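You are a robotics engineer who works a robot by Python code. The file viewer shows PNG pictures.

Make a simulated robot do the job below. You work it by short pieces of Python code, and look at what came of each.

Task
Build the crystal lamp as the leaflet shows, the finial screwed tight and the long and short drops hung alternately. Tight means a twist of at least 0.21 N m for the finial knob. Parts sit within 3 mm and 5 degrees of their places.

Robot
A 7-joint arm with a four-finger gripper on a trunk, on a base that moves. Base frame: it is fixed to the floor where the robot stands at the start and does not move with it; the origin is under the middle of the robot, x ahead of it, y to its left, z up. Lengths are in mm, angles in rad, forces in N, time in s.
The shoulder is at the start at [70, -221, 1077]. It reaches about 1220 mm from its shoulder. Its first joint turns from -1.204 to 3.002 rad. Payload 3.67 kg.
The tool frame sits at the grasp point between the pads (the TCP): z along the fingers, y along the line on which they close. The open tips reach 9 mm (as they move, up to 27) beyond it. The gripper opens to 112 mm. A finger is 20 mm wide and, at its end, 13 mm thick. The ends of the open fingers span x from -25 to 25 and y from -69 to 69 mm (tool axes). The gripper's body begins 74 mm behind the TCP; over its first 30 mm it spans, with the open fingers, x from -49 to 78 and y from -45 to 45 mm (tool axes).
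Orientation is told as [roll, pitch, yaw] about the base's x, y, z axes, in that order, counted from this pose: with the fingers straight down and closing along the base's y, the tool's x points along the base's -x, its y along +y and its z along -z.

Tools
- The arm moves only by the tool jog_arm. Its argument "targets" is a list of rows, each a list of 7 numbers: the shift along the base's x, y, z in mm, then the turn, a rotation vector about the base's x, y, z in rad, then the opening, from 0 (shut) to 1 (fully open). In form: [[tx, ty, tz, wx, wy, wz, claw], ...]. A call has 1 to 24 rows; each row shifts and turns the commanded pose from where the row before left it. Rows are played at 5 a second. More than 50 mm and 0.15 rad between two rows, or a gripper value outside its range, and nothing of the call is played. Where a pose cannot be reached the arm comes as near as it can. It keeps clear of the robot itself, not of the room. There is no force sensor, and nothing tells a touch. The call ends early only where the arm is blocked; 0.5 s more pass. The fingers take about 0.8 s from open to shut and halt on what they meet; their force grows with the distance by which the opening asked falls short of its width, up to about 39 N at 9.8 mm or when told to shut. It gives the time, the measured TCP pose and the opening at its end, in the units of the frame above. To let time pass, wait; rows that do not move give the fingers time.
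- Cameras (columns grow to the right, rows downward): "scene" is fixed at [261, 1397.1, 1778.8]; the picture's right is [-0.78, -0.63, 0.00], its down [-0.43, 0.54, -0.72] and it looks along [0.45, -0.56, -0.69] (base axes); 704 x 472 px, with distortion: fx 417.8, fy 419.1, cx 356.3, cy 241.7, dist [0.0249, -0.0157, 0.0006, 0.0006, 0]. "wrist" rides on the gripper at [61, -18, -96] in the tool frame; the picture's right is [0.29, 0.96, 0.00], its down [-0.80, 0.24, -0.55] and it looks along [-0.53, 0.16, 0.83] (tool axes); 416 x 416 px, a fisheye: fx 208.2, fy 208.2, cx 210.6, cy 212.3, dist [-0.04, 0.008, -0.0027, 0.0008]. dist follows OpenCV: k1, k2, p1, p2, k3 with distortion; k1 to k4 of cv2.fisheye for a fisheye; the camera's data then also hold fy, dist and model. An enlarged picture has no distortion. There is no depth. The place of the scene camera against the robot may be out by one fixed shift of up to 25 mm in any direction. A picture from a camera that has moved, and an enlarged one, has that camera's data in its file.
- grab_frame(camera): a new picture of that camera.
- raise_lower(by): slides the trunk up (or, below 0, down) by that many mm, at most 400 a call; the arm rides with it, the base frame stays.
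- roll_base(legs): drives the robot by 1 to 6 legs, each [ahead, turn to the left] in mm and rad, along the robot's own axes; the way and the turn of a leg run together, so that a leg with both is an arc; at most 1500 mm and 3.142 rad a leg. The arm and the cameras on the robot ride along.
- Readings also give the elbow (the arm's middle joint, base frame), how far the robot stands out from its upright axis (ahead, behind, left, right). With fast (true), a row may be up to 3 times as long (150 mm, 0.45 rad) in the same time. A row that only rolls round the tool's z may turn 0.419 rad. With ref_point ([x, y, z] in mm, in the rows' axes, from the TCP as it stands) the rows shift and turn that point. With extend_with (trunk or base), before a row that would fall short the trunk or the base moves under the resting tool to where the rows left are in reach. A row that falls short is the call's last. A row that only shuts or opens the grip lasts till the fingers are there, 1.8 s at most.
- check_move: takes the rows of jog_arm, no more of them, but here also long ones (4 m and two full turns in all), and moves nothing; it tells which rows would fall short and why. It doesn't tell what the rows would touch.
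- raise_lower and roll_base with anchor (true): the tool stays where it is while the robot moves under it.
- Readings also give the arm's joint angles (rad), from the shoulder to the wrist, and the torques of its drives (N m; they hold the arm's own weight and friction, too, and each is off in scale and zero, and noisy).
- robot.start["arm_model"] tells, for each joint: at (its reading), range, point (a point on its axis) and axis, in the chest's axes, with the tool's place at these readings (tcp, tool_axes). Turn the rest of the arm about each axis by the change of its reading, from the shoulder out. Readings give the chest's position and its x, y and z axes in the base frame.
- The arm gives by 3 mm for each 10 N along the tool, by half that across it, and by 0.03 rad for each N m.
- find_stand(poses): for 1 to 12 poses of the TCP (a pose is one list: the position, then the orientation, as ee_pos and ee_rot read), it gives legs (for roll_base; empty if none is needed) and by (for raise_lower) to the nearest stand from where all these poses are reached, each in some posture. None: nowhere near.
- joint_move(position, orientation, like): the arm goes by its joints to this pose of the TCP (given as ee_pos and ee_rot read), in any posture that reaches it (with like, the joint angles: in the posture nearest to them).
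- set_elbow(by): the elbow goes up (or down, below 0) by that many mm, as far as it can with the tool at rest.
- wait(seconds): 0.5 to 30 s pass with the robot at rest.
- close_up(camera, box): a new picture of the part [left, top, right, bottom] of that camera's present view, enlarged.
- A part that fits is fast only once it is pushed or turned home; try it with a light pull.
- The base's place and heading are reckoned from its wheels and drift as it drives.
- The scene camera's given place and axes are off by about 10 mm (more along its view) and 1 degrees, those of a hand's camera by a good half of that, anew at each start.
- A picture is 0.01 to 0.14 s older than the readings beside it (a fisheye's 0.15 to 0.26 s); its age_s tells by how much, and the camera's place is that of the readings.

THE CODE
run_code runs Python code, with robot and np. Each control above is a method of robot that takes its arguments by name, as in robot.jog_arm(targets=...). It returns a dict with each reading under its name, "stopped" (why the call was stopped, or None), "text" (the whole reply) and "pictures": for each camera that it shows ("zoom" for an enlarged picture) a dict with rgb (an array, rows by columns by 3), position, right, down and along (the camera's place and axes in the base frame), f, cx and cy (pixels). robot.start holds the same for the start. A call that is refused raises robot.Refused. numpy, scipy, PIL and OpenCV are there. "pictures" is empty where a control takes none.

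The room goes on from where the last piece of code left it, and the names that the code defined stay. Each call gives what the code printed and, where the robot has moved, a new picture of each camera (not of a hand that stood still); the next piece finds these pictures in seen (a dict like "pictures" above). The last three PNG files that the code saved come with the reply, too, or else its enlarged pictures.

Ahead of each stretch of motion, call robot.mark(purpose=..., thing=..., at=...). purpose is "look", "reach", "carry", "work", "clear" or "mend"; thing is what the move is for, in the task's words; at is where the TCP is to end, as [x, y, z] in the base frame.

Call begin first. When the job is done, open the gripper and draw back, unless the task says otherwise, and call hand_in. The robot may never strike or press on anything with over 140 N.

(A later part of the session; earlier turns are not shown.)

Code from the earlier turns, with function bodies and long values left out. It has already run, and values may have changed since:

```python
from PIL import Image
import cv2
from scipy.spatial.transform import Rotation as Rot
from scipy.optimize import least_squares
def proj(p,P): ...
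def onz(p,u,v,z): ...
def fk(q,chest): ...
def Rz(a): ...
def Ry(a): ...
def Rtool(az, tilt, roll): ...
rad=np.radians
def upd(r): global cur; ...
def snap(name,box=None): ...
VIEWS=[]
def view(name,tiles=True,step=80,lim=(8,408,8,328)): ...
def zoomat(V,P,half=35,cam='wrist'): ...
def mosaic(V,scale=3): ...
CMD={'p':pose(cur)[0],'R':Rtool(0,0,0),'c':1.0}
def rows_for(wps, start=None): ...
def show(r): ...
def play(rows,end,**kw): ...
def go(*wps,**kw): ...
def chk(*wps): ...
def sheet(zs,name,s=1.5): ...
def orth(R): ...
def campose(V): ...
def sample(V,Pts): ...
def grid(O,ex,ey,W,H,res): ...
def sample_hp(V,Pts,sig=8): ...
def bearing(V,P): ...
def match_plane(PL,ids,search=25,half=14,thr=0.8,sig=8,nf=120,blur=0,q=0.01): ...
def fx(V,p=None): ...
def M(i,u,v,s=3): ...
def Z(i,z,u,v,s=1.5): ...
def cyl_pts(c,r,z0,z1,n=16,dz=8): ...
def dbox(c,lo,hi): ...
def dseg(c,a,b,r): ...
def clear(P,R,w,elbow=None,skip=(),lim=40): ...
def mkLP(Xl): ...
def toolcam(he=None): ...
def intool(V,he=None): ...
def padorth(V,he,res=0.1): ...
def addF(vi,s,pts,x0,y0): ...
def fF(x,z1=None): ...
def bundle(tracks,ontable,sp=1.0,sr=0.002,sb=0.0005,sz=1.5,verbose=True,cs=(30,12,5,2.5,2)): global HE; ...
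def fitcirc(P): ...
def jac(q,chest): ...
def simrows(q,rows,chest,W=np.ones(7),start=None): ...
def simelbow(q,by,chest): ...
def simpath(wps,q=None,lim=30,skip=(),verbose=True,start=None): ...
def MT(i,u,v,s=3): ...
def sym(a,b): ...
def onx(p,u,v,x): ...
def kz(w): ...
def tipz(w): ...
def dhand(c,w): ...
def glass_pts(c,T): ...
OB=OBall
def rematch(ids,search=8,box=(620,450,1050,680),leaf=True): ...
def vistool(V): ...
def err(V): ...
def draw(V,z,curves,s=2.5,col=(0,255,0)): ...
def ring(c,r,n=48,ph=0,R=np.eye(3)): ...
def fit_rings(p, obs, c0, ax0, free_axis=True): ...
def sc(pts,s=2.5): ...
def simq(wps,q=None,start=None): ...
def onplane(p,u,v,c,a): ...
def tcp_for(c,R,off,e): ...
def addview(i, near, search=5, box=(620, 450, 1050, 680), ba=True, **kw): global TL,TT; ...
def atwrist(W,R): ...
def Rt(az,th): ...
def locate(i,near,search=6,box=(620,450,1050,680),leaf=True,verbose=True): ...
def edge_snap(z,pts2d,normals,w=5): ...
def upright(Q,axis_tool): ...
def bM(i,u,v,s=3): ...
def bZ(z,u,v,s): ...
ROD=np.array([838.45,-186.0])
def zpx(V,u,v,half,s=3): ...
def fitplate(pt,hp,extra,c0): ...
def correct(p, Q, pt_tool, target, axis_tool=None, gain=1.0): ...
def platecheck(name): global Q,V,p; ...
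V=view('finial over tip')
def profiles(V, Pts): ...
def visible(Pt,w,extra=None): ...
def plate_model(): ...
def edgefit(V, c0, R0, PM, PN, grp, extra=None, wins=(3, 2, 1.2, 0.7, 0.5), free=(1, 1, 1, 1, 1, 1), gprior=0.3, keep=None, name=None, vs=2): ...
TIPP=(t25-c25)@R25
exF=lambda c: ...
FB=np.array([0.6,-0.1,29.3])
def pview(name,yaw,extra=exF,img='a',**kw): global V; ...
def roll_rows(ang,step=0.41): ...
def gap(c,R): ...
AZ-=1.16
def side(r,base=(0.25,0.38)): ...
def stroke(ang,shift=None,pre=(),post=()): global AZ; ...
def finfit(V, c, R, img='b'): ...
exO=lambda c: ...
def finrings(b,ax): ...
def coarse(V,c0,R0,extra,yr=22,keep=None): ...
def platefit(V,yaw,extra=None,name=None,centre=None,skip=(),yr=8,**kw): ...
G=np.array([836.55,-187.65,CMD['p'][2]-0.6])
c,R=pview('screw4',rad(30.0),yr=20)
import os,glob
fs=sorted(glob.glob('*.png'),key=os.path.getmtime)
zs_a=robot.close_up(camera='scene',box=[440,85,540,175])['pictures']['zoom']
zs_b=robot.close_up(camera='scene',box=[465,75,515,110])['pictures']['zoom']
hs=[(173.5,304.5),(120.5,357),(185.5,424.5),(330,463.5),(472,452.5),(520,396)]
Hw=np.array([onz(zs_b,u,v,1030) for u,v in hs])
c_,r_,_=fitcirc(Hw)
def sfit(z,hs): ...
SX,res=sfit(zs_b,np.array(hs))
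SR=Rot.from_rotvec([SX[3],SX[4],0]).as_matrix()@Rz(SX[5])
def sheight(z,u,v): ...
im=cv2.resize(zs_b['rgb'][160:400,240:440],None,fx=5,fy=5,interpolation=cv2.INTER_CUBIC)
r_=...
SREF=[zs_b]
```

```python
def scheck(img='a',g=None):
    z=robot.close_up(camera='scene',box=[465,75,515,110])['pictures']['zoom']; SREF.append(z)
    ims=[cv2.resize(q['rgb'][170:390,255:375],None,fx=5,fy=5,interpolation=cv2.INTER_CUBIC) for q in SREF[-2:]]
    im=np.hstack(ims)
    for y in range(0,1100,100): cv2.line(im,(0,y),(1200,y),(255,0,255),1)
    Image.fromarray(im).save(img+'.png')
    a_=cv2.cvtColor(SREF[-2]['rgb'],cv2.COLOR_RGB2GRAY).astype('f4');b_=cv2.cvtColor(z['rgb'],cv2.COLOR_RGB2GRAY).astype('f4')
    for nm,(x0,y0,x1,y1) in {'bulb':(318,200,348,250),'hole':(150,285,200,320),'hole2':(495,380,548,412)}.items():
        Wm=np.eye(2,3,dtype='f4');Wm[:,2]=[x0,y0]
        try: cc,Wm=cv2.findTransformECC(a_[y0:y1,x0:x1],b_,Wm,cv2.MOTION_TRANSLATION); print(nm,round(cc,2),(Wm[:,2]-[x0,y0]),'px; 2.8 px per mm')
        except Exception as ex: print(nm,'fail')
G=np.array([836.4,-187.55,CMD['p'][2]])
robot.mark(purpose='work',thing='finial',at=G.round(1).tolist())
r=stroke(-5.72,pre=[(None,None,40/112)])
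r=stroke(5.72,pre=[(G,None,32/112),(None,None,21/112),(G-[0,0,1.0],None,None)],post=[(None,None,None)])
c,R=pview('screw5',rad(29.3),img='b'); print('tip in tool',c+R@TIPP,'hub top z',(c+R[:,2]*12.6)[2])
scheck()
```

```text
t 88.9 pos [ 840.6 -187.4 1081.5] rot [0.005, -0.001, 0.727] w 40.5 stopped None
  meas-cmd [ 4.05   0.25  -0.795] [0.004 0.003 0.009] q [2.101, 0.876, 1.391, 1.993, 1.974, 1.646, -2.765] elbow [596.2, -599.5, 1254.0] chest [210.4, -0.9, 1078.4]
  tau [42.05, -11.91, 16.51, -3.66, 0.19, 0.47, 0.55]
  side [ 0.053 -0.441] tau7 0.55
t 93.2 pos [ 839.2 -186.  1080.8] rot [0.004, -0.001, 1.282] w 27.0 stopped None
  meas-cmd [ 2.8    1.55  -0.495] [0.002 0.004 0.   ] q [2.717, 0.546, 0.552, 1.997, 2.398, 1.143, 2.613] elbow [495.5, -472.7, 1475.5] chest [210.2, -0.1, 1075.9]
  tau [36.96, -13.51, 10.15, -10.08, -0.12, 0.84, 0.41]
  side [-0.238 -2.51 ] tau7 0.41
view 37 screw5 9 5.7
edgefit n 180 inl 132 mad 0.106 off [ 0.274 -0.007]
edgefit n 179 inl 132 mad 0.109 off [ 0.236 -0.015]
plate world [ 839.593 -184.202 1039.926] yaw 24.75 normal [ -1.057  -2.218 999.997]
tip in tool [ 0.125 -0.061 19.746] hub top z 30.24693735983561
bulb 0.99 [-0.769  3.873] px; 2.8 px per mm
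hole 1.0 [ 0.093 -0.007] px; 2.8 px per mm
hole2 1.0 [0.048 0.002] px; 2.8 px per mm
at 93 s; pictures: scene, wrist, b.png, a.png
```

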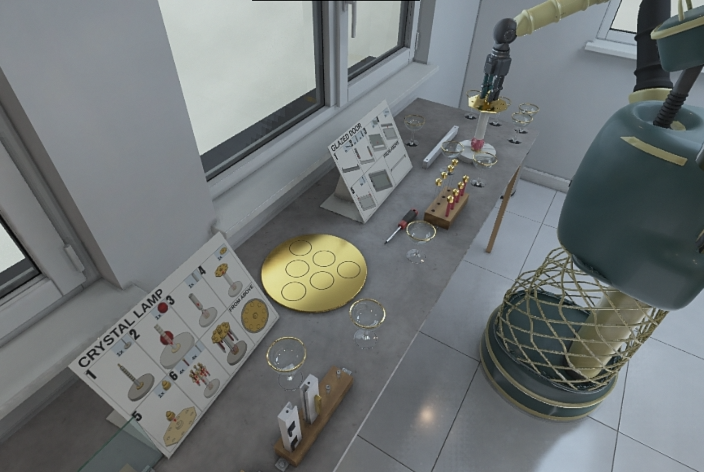

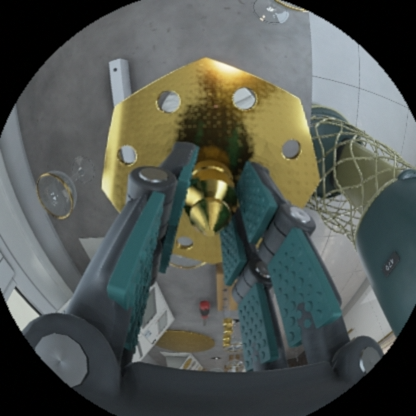

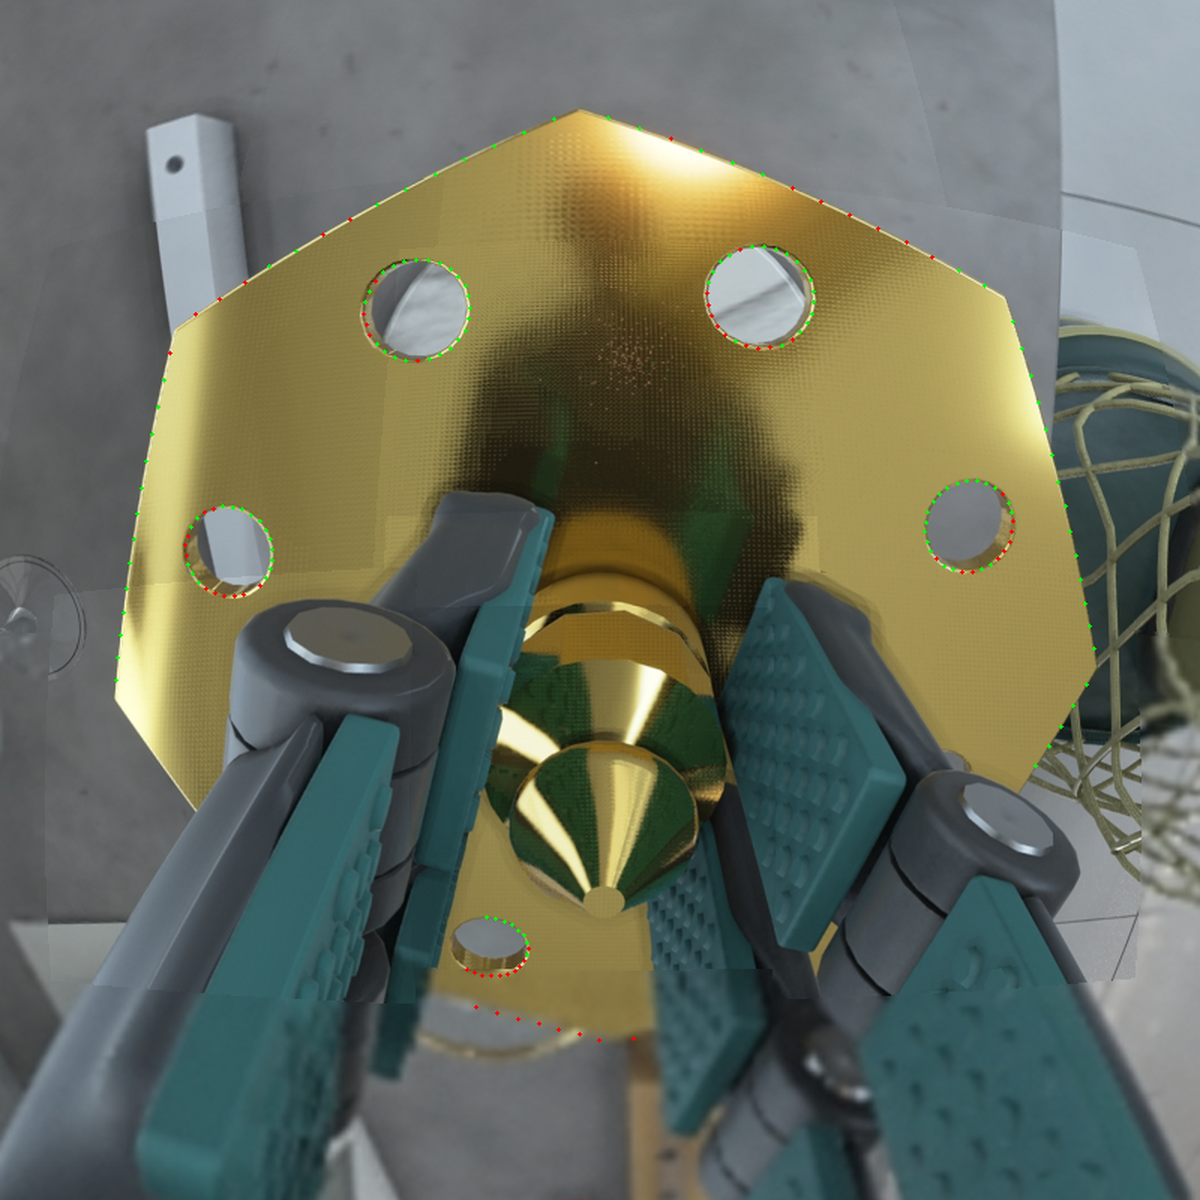

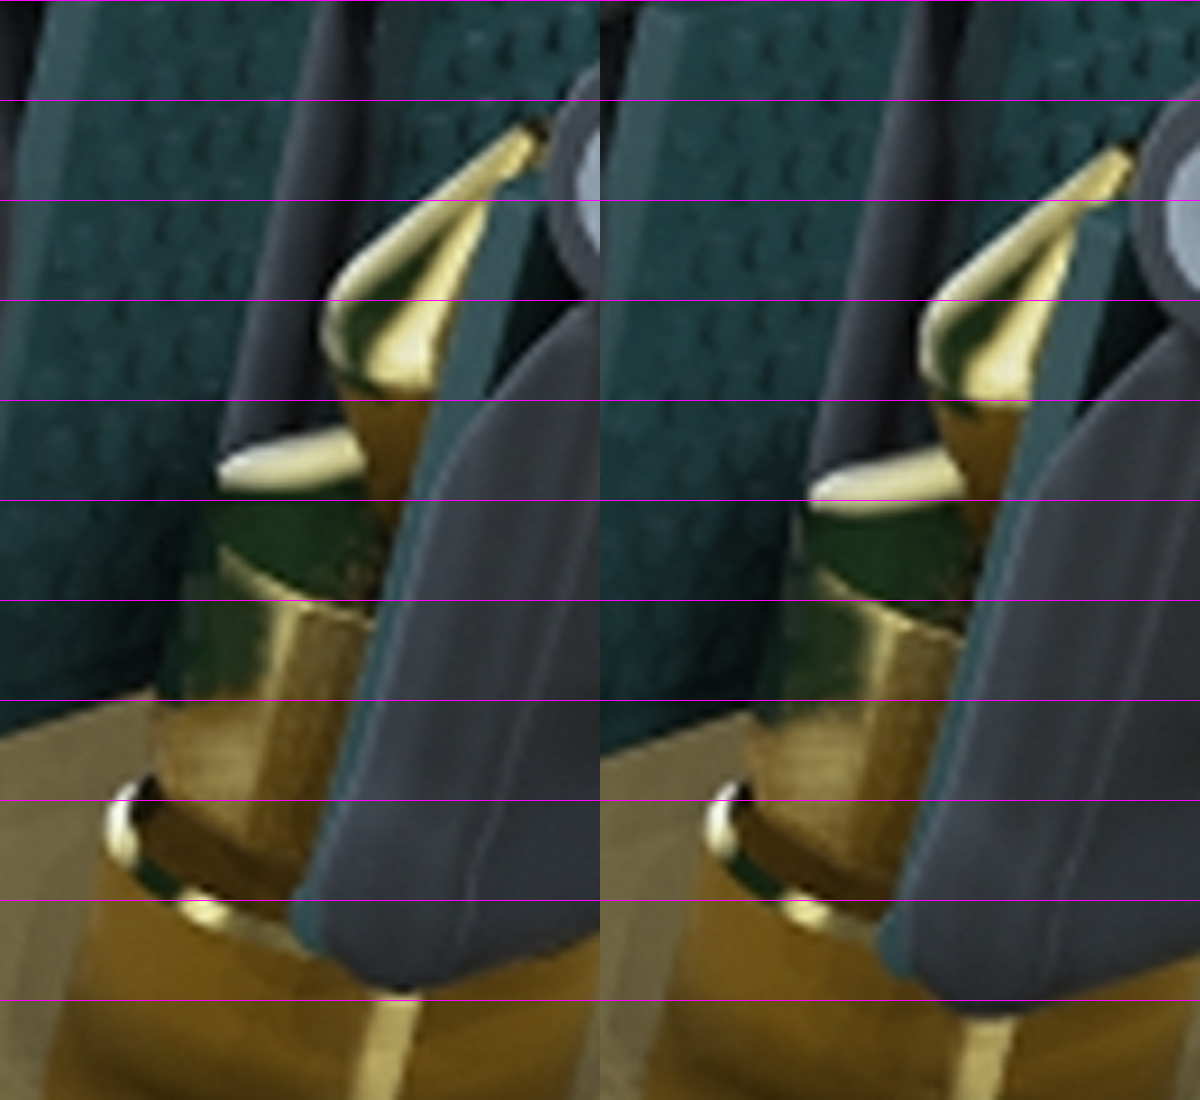

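```python
G=CMD['p'].copy()
robot.mark(purpose='work',thing='finial',at=G.round(1).tolist())
r=stroke(-5.72,pre=[(None,None,40/112)])
r=stroke(5.72,pre=[(None,None,32/112),(None,None,23/112),(G-[0,0,0.7],None,None)])
c,R=pview('screw6',rad(27),img='b'); print('tip in tool',c+R@TIPP,'hub top z',(c+R[:,2]*12.6)[2])
scheck()
```

```text
t 97.1 pos [ 839.7 -187.  1083. ] rot [0.005, -0.002, 0.719] w 40.5 stopped None
  meas-cmd [3.3   0.55  1.705] [0.005 0.002 0.001] q [2.1, 0.876, 1.398, 1.995, 1.974, 1.648, -2.756] elbow [595.0, -596.4, 1254.4] chest [209.0, -0.7, 1075.5]
  tau [41.85, -12.81, 15.97, -4.33, 0.3, 0.46, 0.48]
  side [-0.331 -0.201] tau7 0.48
t 101.3 pos [ 840.3 -186.4 1080.5] rot [0.0, -0.006, 1.278] w 26.8 stopped None
  meas-cmd [ 3.9    1.15  -0.095] [ 0.006 -0.002 -0.004] q [2.712, 0.553, 0.562, 1.997, 2.388, 1.148, 2.625] elbow [495.0, -478.8, 1473.9] chest [208.9, -0.7, 1075.0]
  tau [36.15, -14.46, 10.12, -9.29, -0.14, 0.53, 0.39]
  side [ 0.766 -1.697] tau7 0.39
view 38 screw6 9 6.0
edgefit n 174 inl 104 mad 0.148 off [ 0.264 -0.148]
edgefit n 176 inl 122 mad 0.121 off [ 0.244 -0.054]
plate world [ 840.185 -185.039 1040.504] yaw 28.67 normal [ -3.655  -7.045 999.969]
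tip in tool [-0.006 -0.157 19.586] hub top z 30.081616105641327
bulb 0.99 [-0.595  3.5  ] px; 2.8 px per mm
hole 1.0 [ 0.119 -0.054] px; 2.8 px per mm
hole2 1.0 [ 0.055 -0.026] px; 2.8 px per mm
at 101 s; pictures: scene, wrist, b.png, a.png
```

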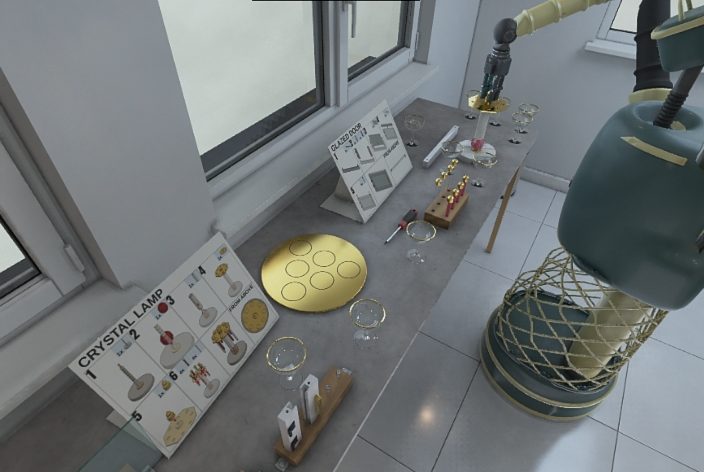

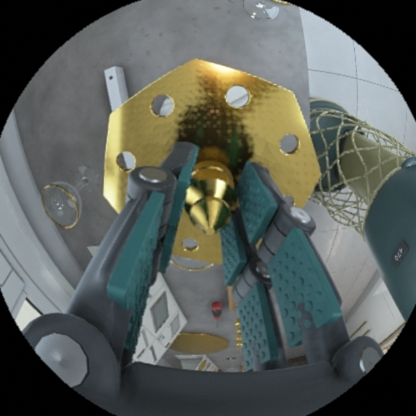

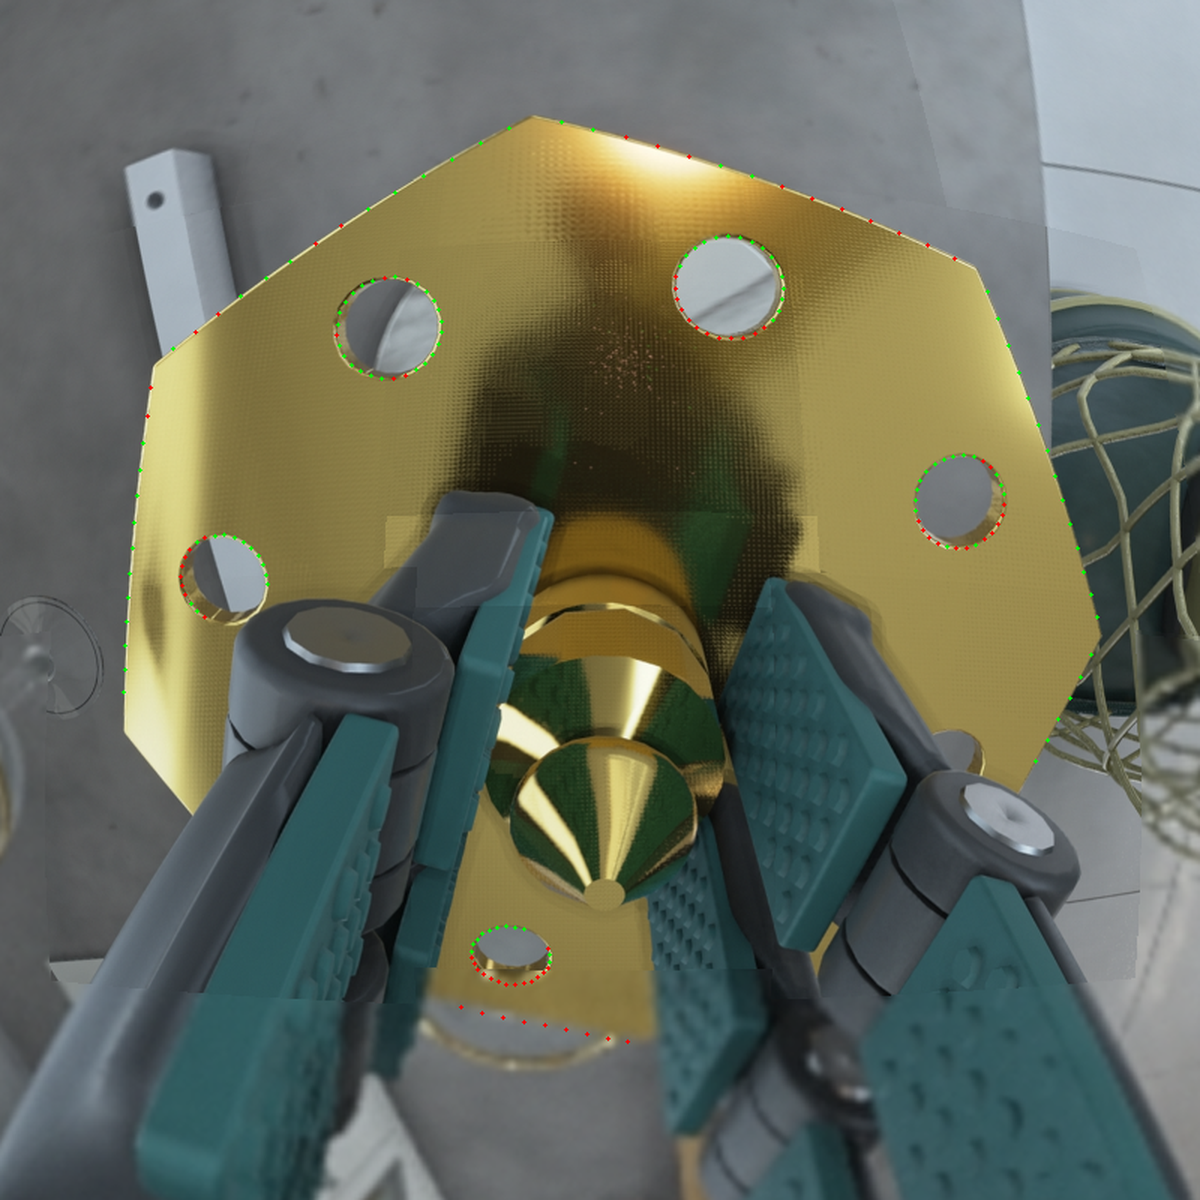

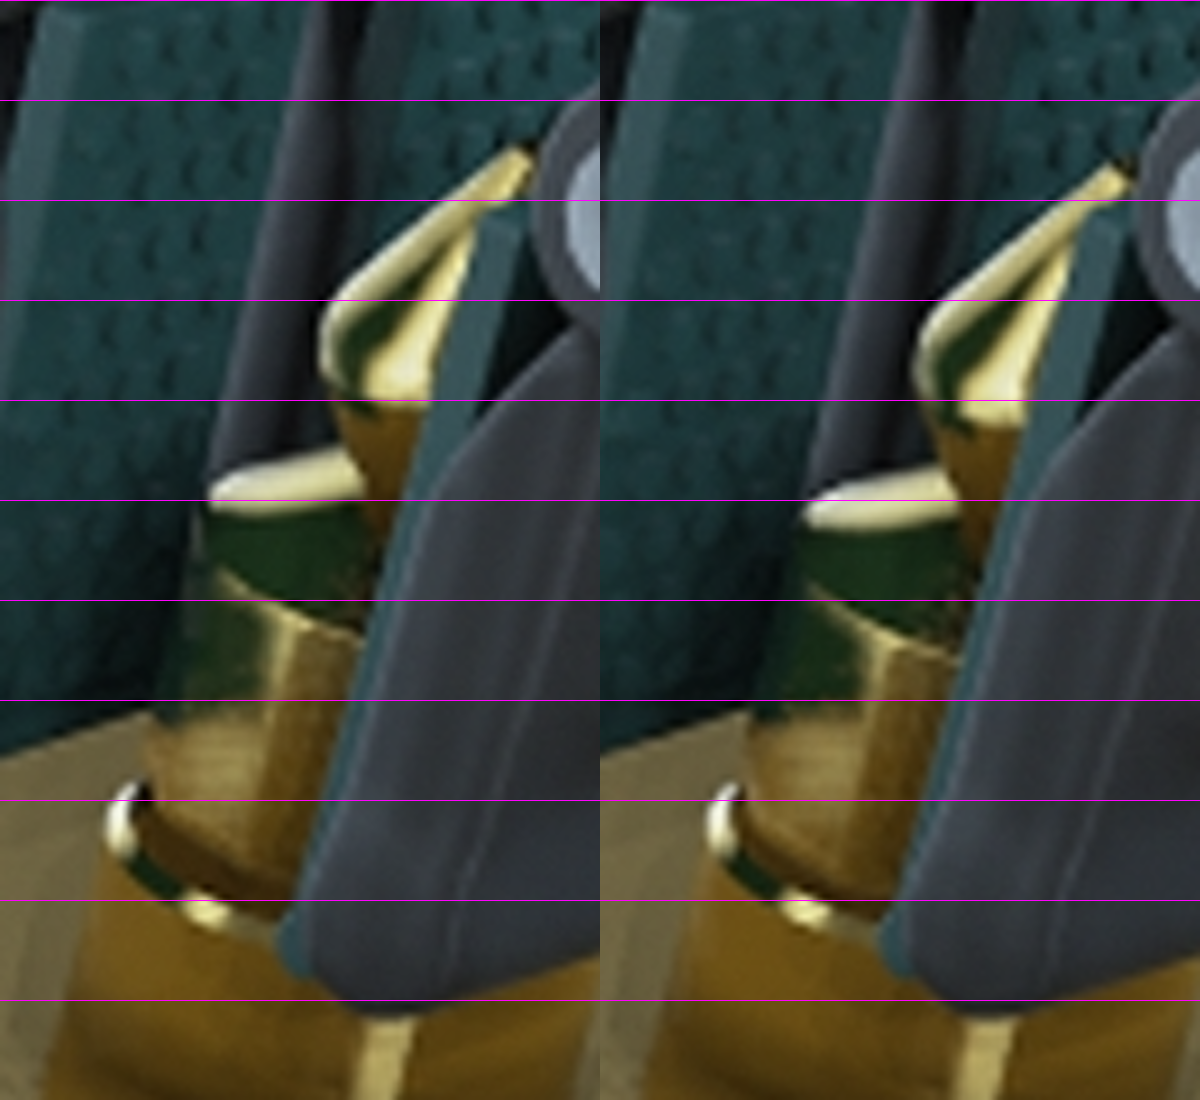

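```python
G=CMD['p'].copy()
robot.mark(purpose='work',thing='finial',at=G.round(1).tolist())
r=stroke(-5.72,pre=[(None,None,40/112)])
def scene_plate():
    z=robot.close_up(camera='scene',box=[465,75,515,110])['pictures']['zoom']
    a_=cv2.cvtColor(SREF[0]['rgb'],cv2.COLOR_RGB2GRAY).astype('f4');b_=cv2.cvtColor(z['rgb'],cv2.COLOR_RGB2GRAY).astype('f4');o=[]
    for x0,y0,x1,y1 in [(160,405,212,442),(445,438,498,468)]:
        cc=cv2.matchTemplate(b_,a_[y0:y1,x0:x1],cv2.TM_CCOEFF_NORMED); xa=max(x0-40,0);ya=y0-25; sub=cc[ya:y0+25,xa:x0+40]; v,u=np.unravel_index(sub.argmax(),sub.shape); o.append((int(u+xa-x0),int(v+ya-y0),round(float(sub.max()),2)))
    print('  plate shift px',o); return z,o
r=stroke(1.64,pre=[(None,None,32/112),(None,None,22.5/112)]); z,o=scene_plate(); tot=1.64
while r['joint torques'][6]<0.56 and tot<5.6 and max(abs(o[0][0]),abs(o[1][0]))<3:
    r=stroke(0.82); tot+=0.82; z,o=scene_plate()
print('turned',tot); Image.fromarray(z['rgb']).save('a.png')
```

```text
t 105.1 pos [ 840.  -186.2 1080. ] rot [0.004, -0.001, 0.724] w 40.5 stopped None
  meas-cmd [ 3.6    1.35  -0.595] [0.004 0.002 0.006] q [2.084, 0.878, 1.412, 1.998, 1.967, 1.653, -2.754] elbow [593.4, -600.5, 1248.3] chest [209.0, -0.7, 1075.9]
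  tau [41.68, -12.8, 15.91, -4.3, 0.13, 0.37, 0.51]
  side [ 0.461 -0.183] tau7 0.51
t 107.2 pos [ 839.1 -186.  1081.1] rot [-0.001, 0.0, -0.92] w 26.6 stopped None
  meas-cmd [2.7   1.55  0.505] [-0.001  0.001  0.002] q [2.241, 0.85, 1.216, 1.998, 2.026, 1.552, -1.154] elbow [576.4, -589.8, 1297.2] chest [208.8, -0.6, 1075.8]
  tau [41.0, -14.19, 16.12, -6.53, -0.03, -0.13, 0.52]
  side [2.021 1.275] tau7 0.52
  plate shift px [(0, 0, 0.93), (0, 0, 0.99)]
t 108.1 pos [ 839.2 -186.1 1081. ] rot [-0.002, 0.004, -1.732] w 26.6 stopped None
  meas-cmd [2.8   1.45  0.405] [0.004 0.001 0.01 ] q [2.316, 0.831, 1.119, 1.998, 2.063, 1.496, -0.374] elbow [567.4, -583.5, 1319.4] chest [208.9, -0.6, 1075.7]
  tau [40.04, -15.29, 15.06, -5.79, -0.04, 0.51, 0.75]
  side [ 0.755 -1.068] tau7 0.75
  plate shift px [(0, 0, 0.99), (0, 0, 0.98)]
turned 2.46
at 108 s; pictures: scene, wrist, a.png
```

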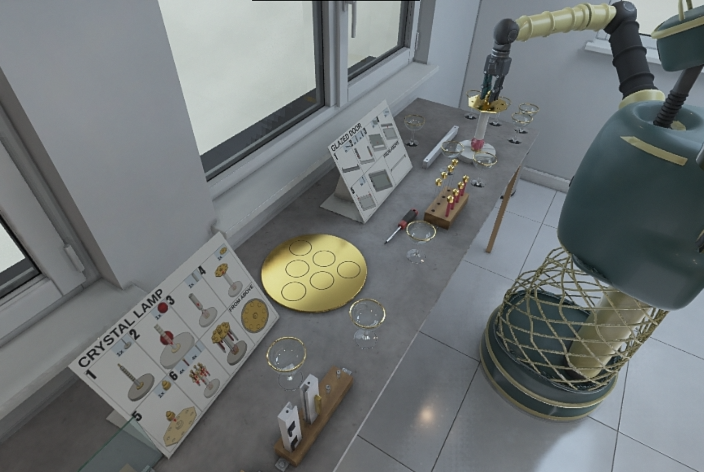

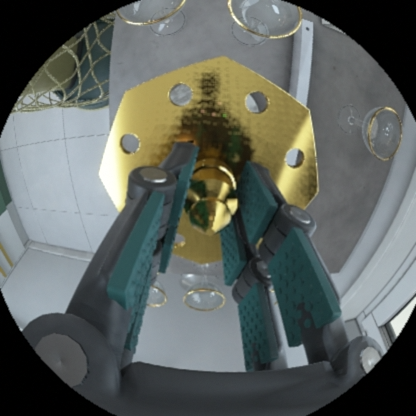

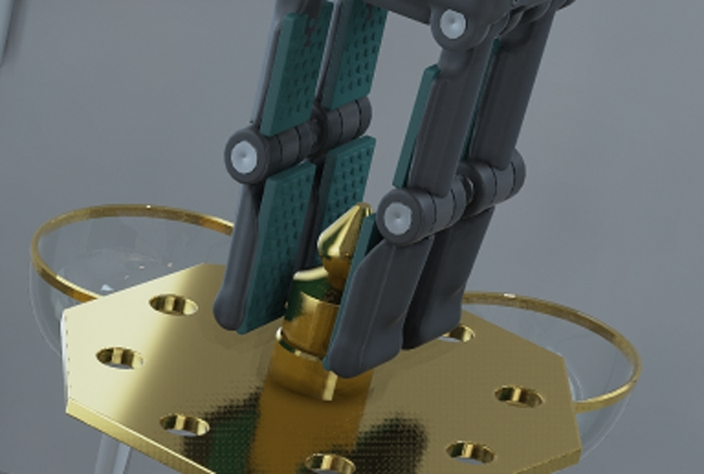

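```python
r=upd(robot.wait(seconds=0.5)); show(r)
c,R=pview('seated',rad(29.3),img='b'); print('hub top z',(c+R[:,2]*12.6)[2])
zT1=V['tiles'][-1]
Image.fromarray(draw(intool(V),zT1,[])).save('b.png')
scheck()
```

```text
t 108.6 pos [ 839.2 -186.1 1081. ] rot [-0.002, 0.004, -1.734] w 26.6 stopped None
  meas-cmd [2.8   1.45  0.405] [0.004 0.001 0.008] q [2.316, 0.831, 1.119, 1.998, 2.063, 1.496, -0.372] elbow [567.4, -583.5, 1319.4] chest [208.9, -0.6, 1075.7]
  tau [39.61, -14.44, 15.1, -6.2, -0.05, 0.5, 0.6]
view 39 seated 9 5.6
edgefit n 180 inl 123 mad 0.105 off [ 0.308 -0.171]
edgefit n 176 inl 126 mad 0.094 off [ 0.296 -0.09 ]
plate world [ 838.092 -186.109 1039.003] yaw 29.3 normal [ -3.683   2.194 999.991]
hub top z 29.295007062129084
bulb 0.98 [-0.104  2.198] px; 2.8 px per mm
hole 1.0 [0.026 0.044] px; 2.8 px per mm
hole2 0.99 [-0.171  0.153] px; 2.8 px per mm
at 109 s; pictures: scene, wrist, b.png, a.png
```

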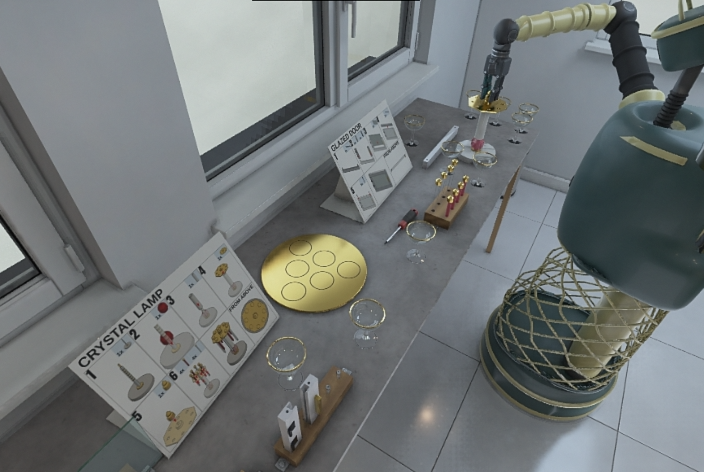

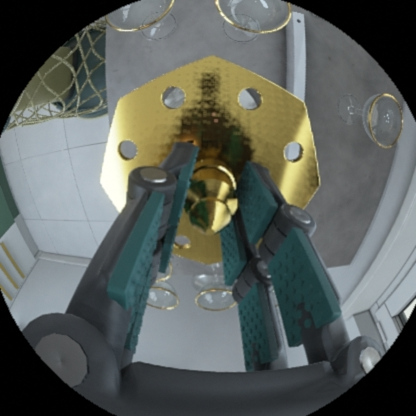

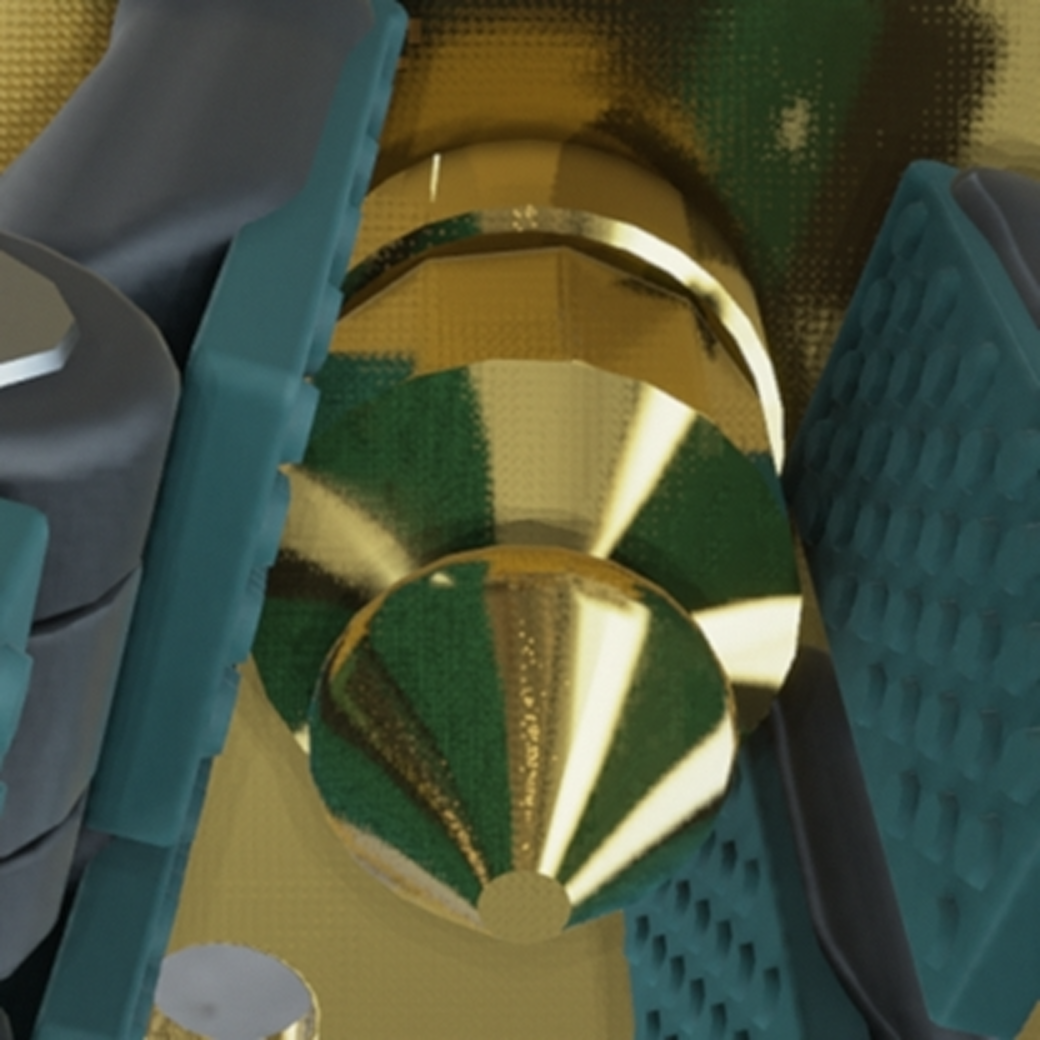

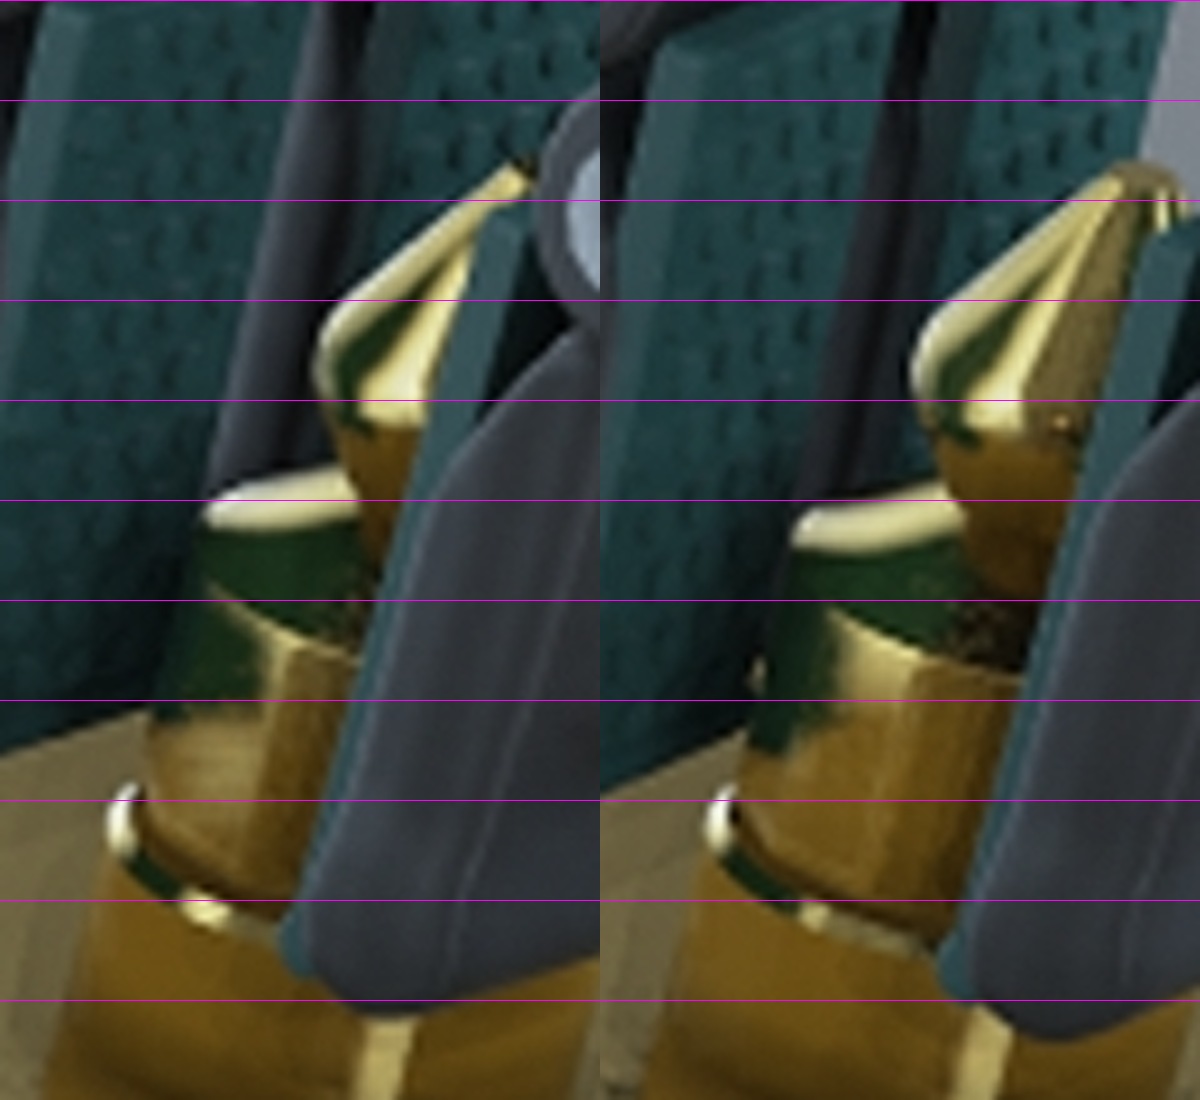

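```python
robot.mark(purpose='work',thing='finial',at=CMD['p'].round(1).tolist())
r=stroke(0.25,pre=[(None,None,18.5/112)]); z,o=scene_plate(); tot=0.25
zT2=robot.close_up(camera='wrist',box=[162,148,258,244])['pictures']['zoom']
Image.fromarray(np.hstack([cv2.resize(q['rgb'],None,fx=1.5,fy=1.5,interpolation=cv2.INTER_CUBIC) for q in (zT1,zT2)])).save('a.png')
```

```text
t 109.7 pos [ 839.2 -186.1 1081. ] rot [-0.002, 0.003, -1.982] w 26.6 stopped None
  meas-cmd [2.8   1.45  0.405] [0.004 0.001 0.01 ] q [2.346, 0.822, 1.082, 1.998, 2.075, 1.475, -0.136] elbow [559.7, -582.4, 1328.8] chest [208.9, -0.4, 1075.7]
  tau [39.67, -15.04, 13.98, -6.43, -0.14, 0.57, 0.73]
  side [ 0.969 -1.503] tau7 0.73
  plate shift px [(-1, 0, 0.92), (-1, 0, 0.96)]
at 110 s; pictures: scene, wrist, a.png
```

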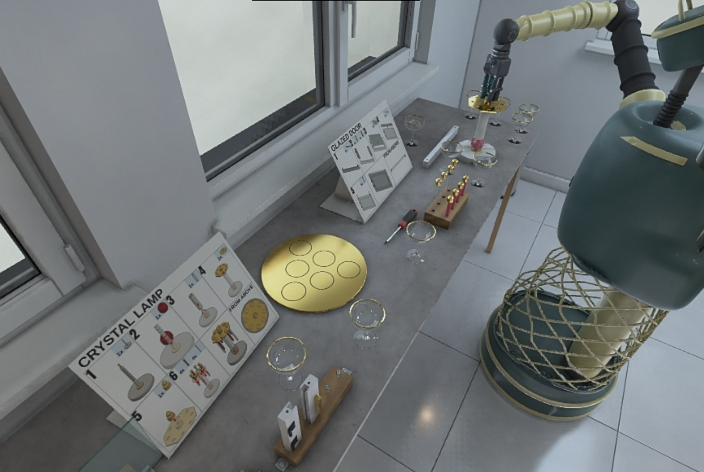

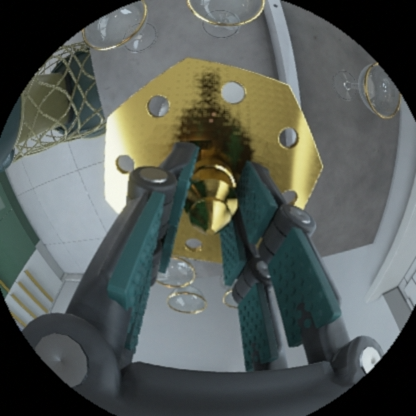

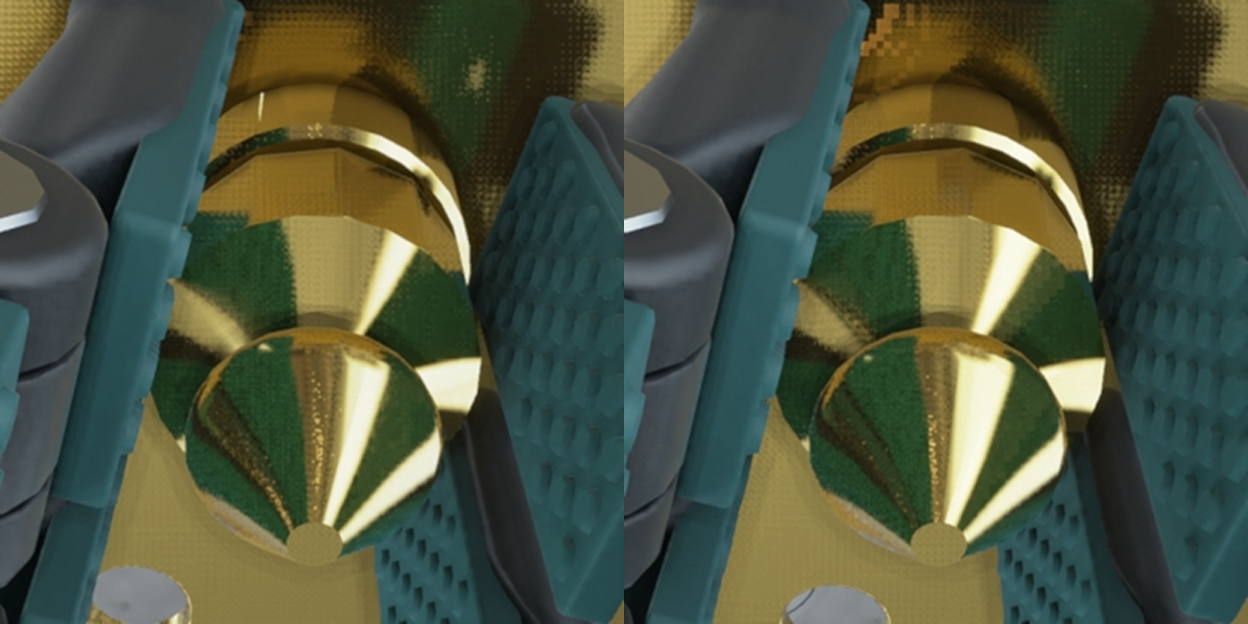

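```python
r=stroke(0.28); z,o=scene_plate()
zT3=robot.close_up(camera='wrist',box=[162,148,258,244])['pictures']['zoom']
Image.fromarray(np.hstack([cv2.resize(q['rgb'],None,fx=1.5,fy=1.5,interpolation=cv2.INTER_CUBIC) for q in (zT2,zT3)])).save('a.png')
zs_c=robot.close_up(camera='scene',box=[440,85,540,175])['pictures']['zoom'];Image.fromarray(np.vstack([zs_a['rgb'],zs_c['rgb']])).save('b.png')
```

```text
t 110.2 pos [ 839.2 -186.1 1080.9] rot [0.0, 0.002, -2.255] w 26.6 stopped None
  meas-cmd [2.8   1.45  0.305] [ 0.002 -0.001  0.017] q [2.368, 0.813, 1.052, 2.0, 2.086, 1.459, 0.131] elbow [559.3, -578.2, 1336.5] chest [209.1, -0.5, 1076.0]
  tau [40.9, -14.83, 15.2, -7.61, -0.02, 0.9, 0.92]
  side [-0.175 -2.403] tau7 0.92
  plate shift px [(-1, 0, 0.89), (-1, 0, 0.94)]
at 110 s; pictures: scene, wrist, a.png, b.png
```

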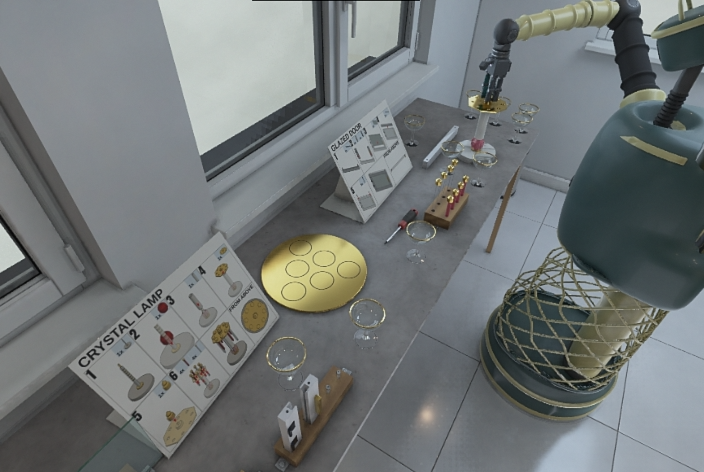

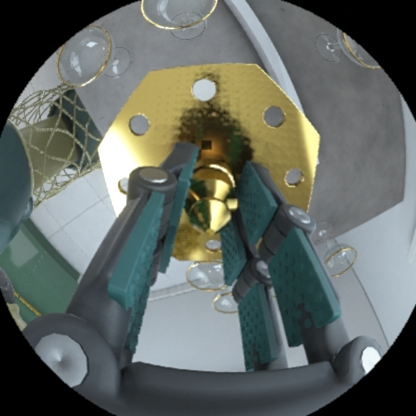

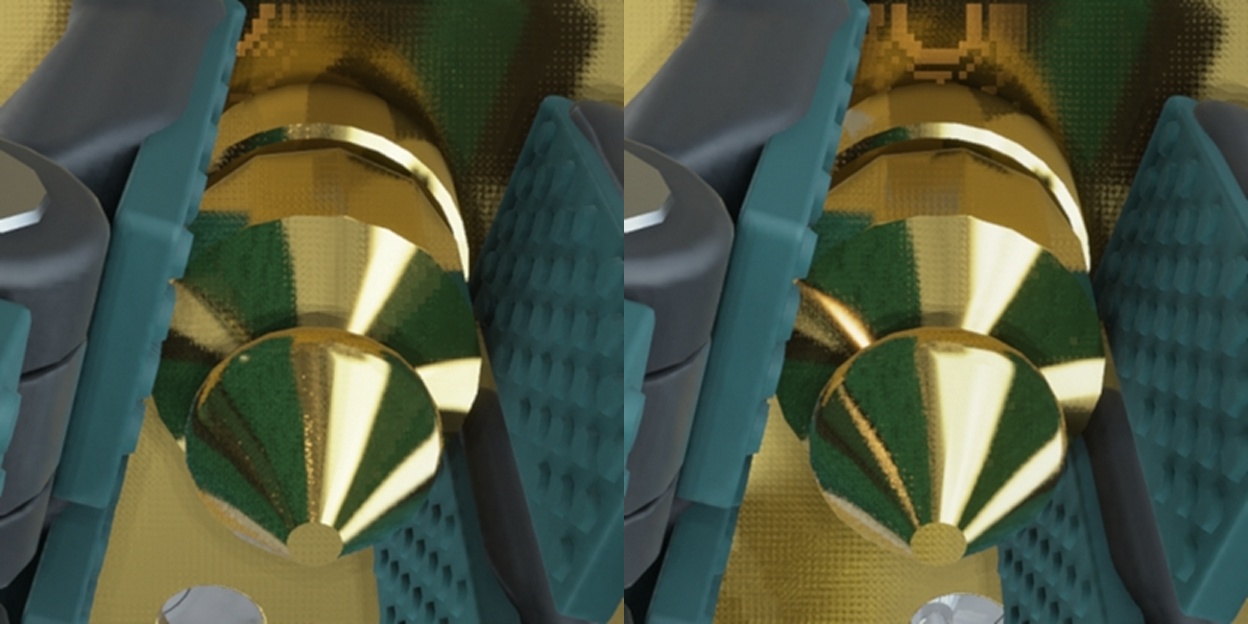

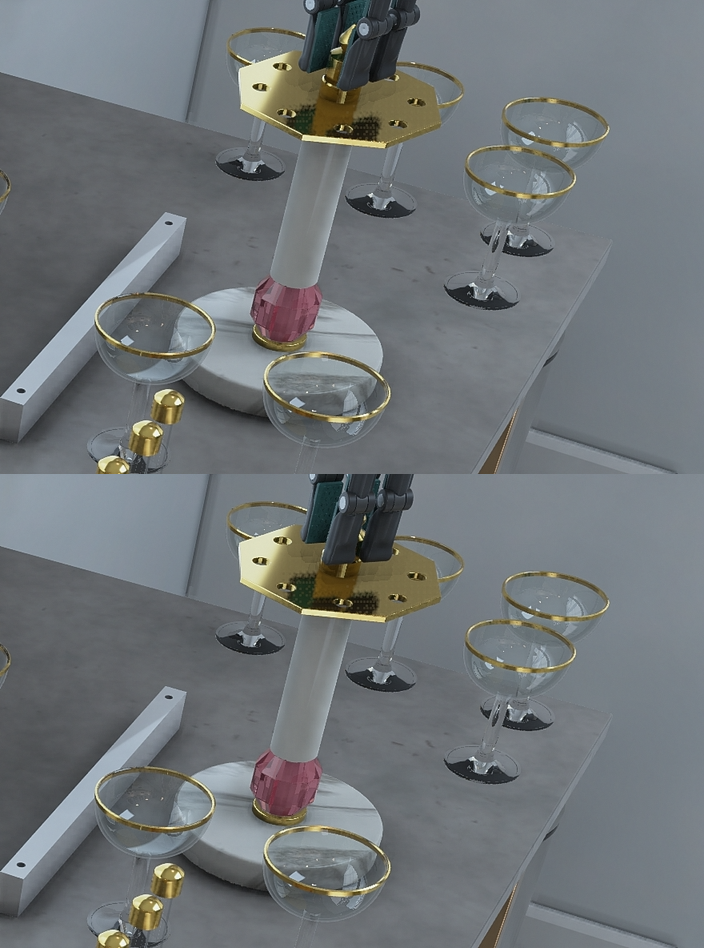

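```python
print(AZ)
OB['finial']=np.vstack([cyl_pts(ROD,14.6,1051,1066),cyl_pts(ROD,11,1070,1080),cyl_pts(ROD,3,1085,1091)])
OB['drops']=np.vstack([cyl_pts((719-6.7*i,167+49.5*i),11,841,927) for i in range(4)]+[cyl_pts((770.5-6.7*i,173+49.5*i),11,841,976) for i in range(4)])
p=CMD['p'].copy(); AZR=rad(97.7); RR=Rt(AZR,0)
w1=[(None,None,42/112),(p+[0,0,25],Rt(AZ,0),None,25),(p+[0,6,62],None,None,40)]
HD=np.array([771,170,1028.])
w2=[([826,-110,1150],Rt(AZ+.2,0),None),([795,40,1115],Rt(1.45,0),None),(HD+[4,-24,22],RR,36/112),(HD+[0,-3,3],RR,None,32),(HD,RR,None)]
simpath(w1+w2,lim=30);chk(*(w1+w2))
robot.mark(purpose='clear',thing='finial',at=w1[-1][0].round(1).tolist())
r=go(*w1)
zs_d=robot.close_up(camera='scene',box=[465,75,515,110])['pictures']['zoom'];Image.fromarray(zs_d['rgb']).save('b.png')
V=view('after finial'); iAF=len(VIEWS)-1
robot.mark(purpose='reach',thing='long drop',at=HD.tolist())
r=go(*w2)
V=view('above rack'); iR=len(VIEWS)-1
Image.fromarray(mosaic(V)).save('a.png')
```

```text
0.8699999999999999
14 rows; end q [ 2.17  0.21  1.3   1.87  2.11  1.3  -0.21] elbow [ 710. -294. 1360.] min margin [0.55 0.61 1.26 0.51 0.66 0.47 2.76] {('rod', 'finger'): (16.5, [836.0, -188.0, 1081.0]), ('sleeve', 'finger'): (21.4, [836.0, -188.0, 1081.0]), ('plate', 'finger'): (6.4, [836.0, -188.0, 1081.0]), ('finial', 'finger'): (5.9, [836.0, -188.0, 1081.0]), ('drops', 'finger'): (26.5, [771.0, 170.0, 1028.0])}
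14 rows every row is in reach
3 rows
t 111.5 pos [ 840.  -179.8 1142. ] rot [0.0, 0.005, -2.275] w 42.5 stopped None
  meas-cmd [ 3.6    1.75  -0.595] [ 0.004 -0.003 -0.003] q [2.424, 0.78, 1.087, 1.93, 2.162, 1.531, 0.124] elbow [550.7, -565.5, 1362.8] chest [209.1, -0.7, 1076.0]
  tau [40.5, -16.37, 15.34, -6.84, 0.27, 0.47, 0.45]
view 40 after finial 18 10.5
11 rows
t 114.2 pos [ 773.6  170.6 1030.1] rot [0.004, -0.005, -1.433] w 36.1 stopped None
  meas-cmd [2.6 0.6 2.1] [-0.004 -0.005  0.003] q [2.176, 0.204, 1.295, 1.868, 2.114, 1.3, -0.204] elbow [709.9, -290.8, 1362.6] chest [209.0, -0.4, 1076.0]
  tau [45.23, 4.79, 14.98, -6.88, 0.13, 0.36, 0.4]
view 41 above rack 18 11.2
at 114 s; pictures: scene, wrist, b.png, a.png
```

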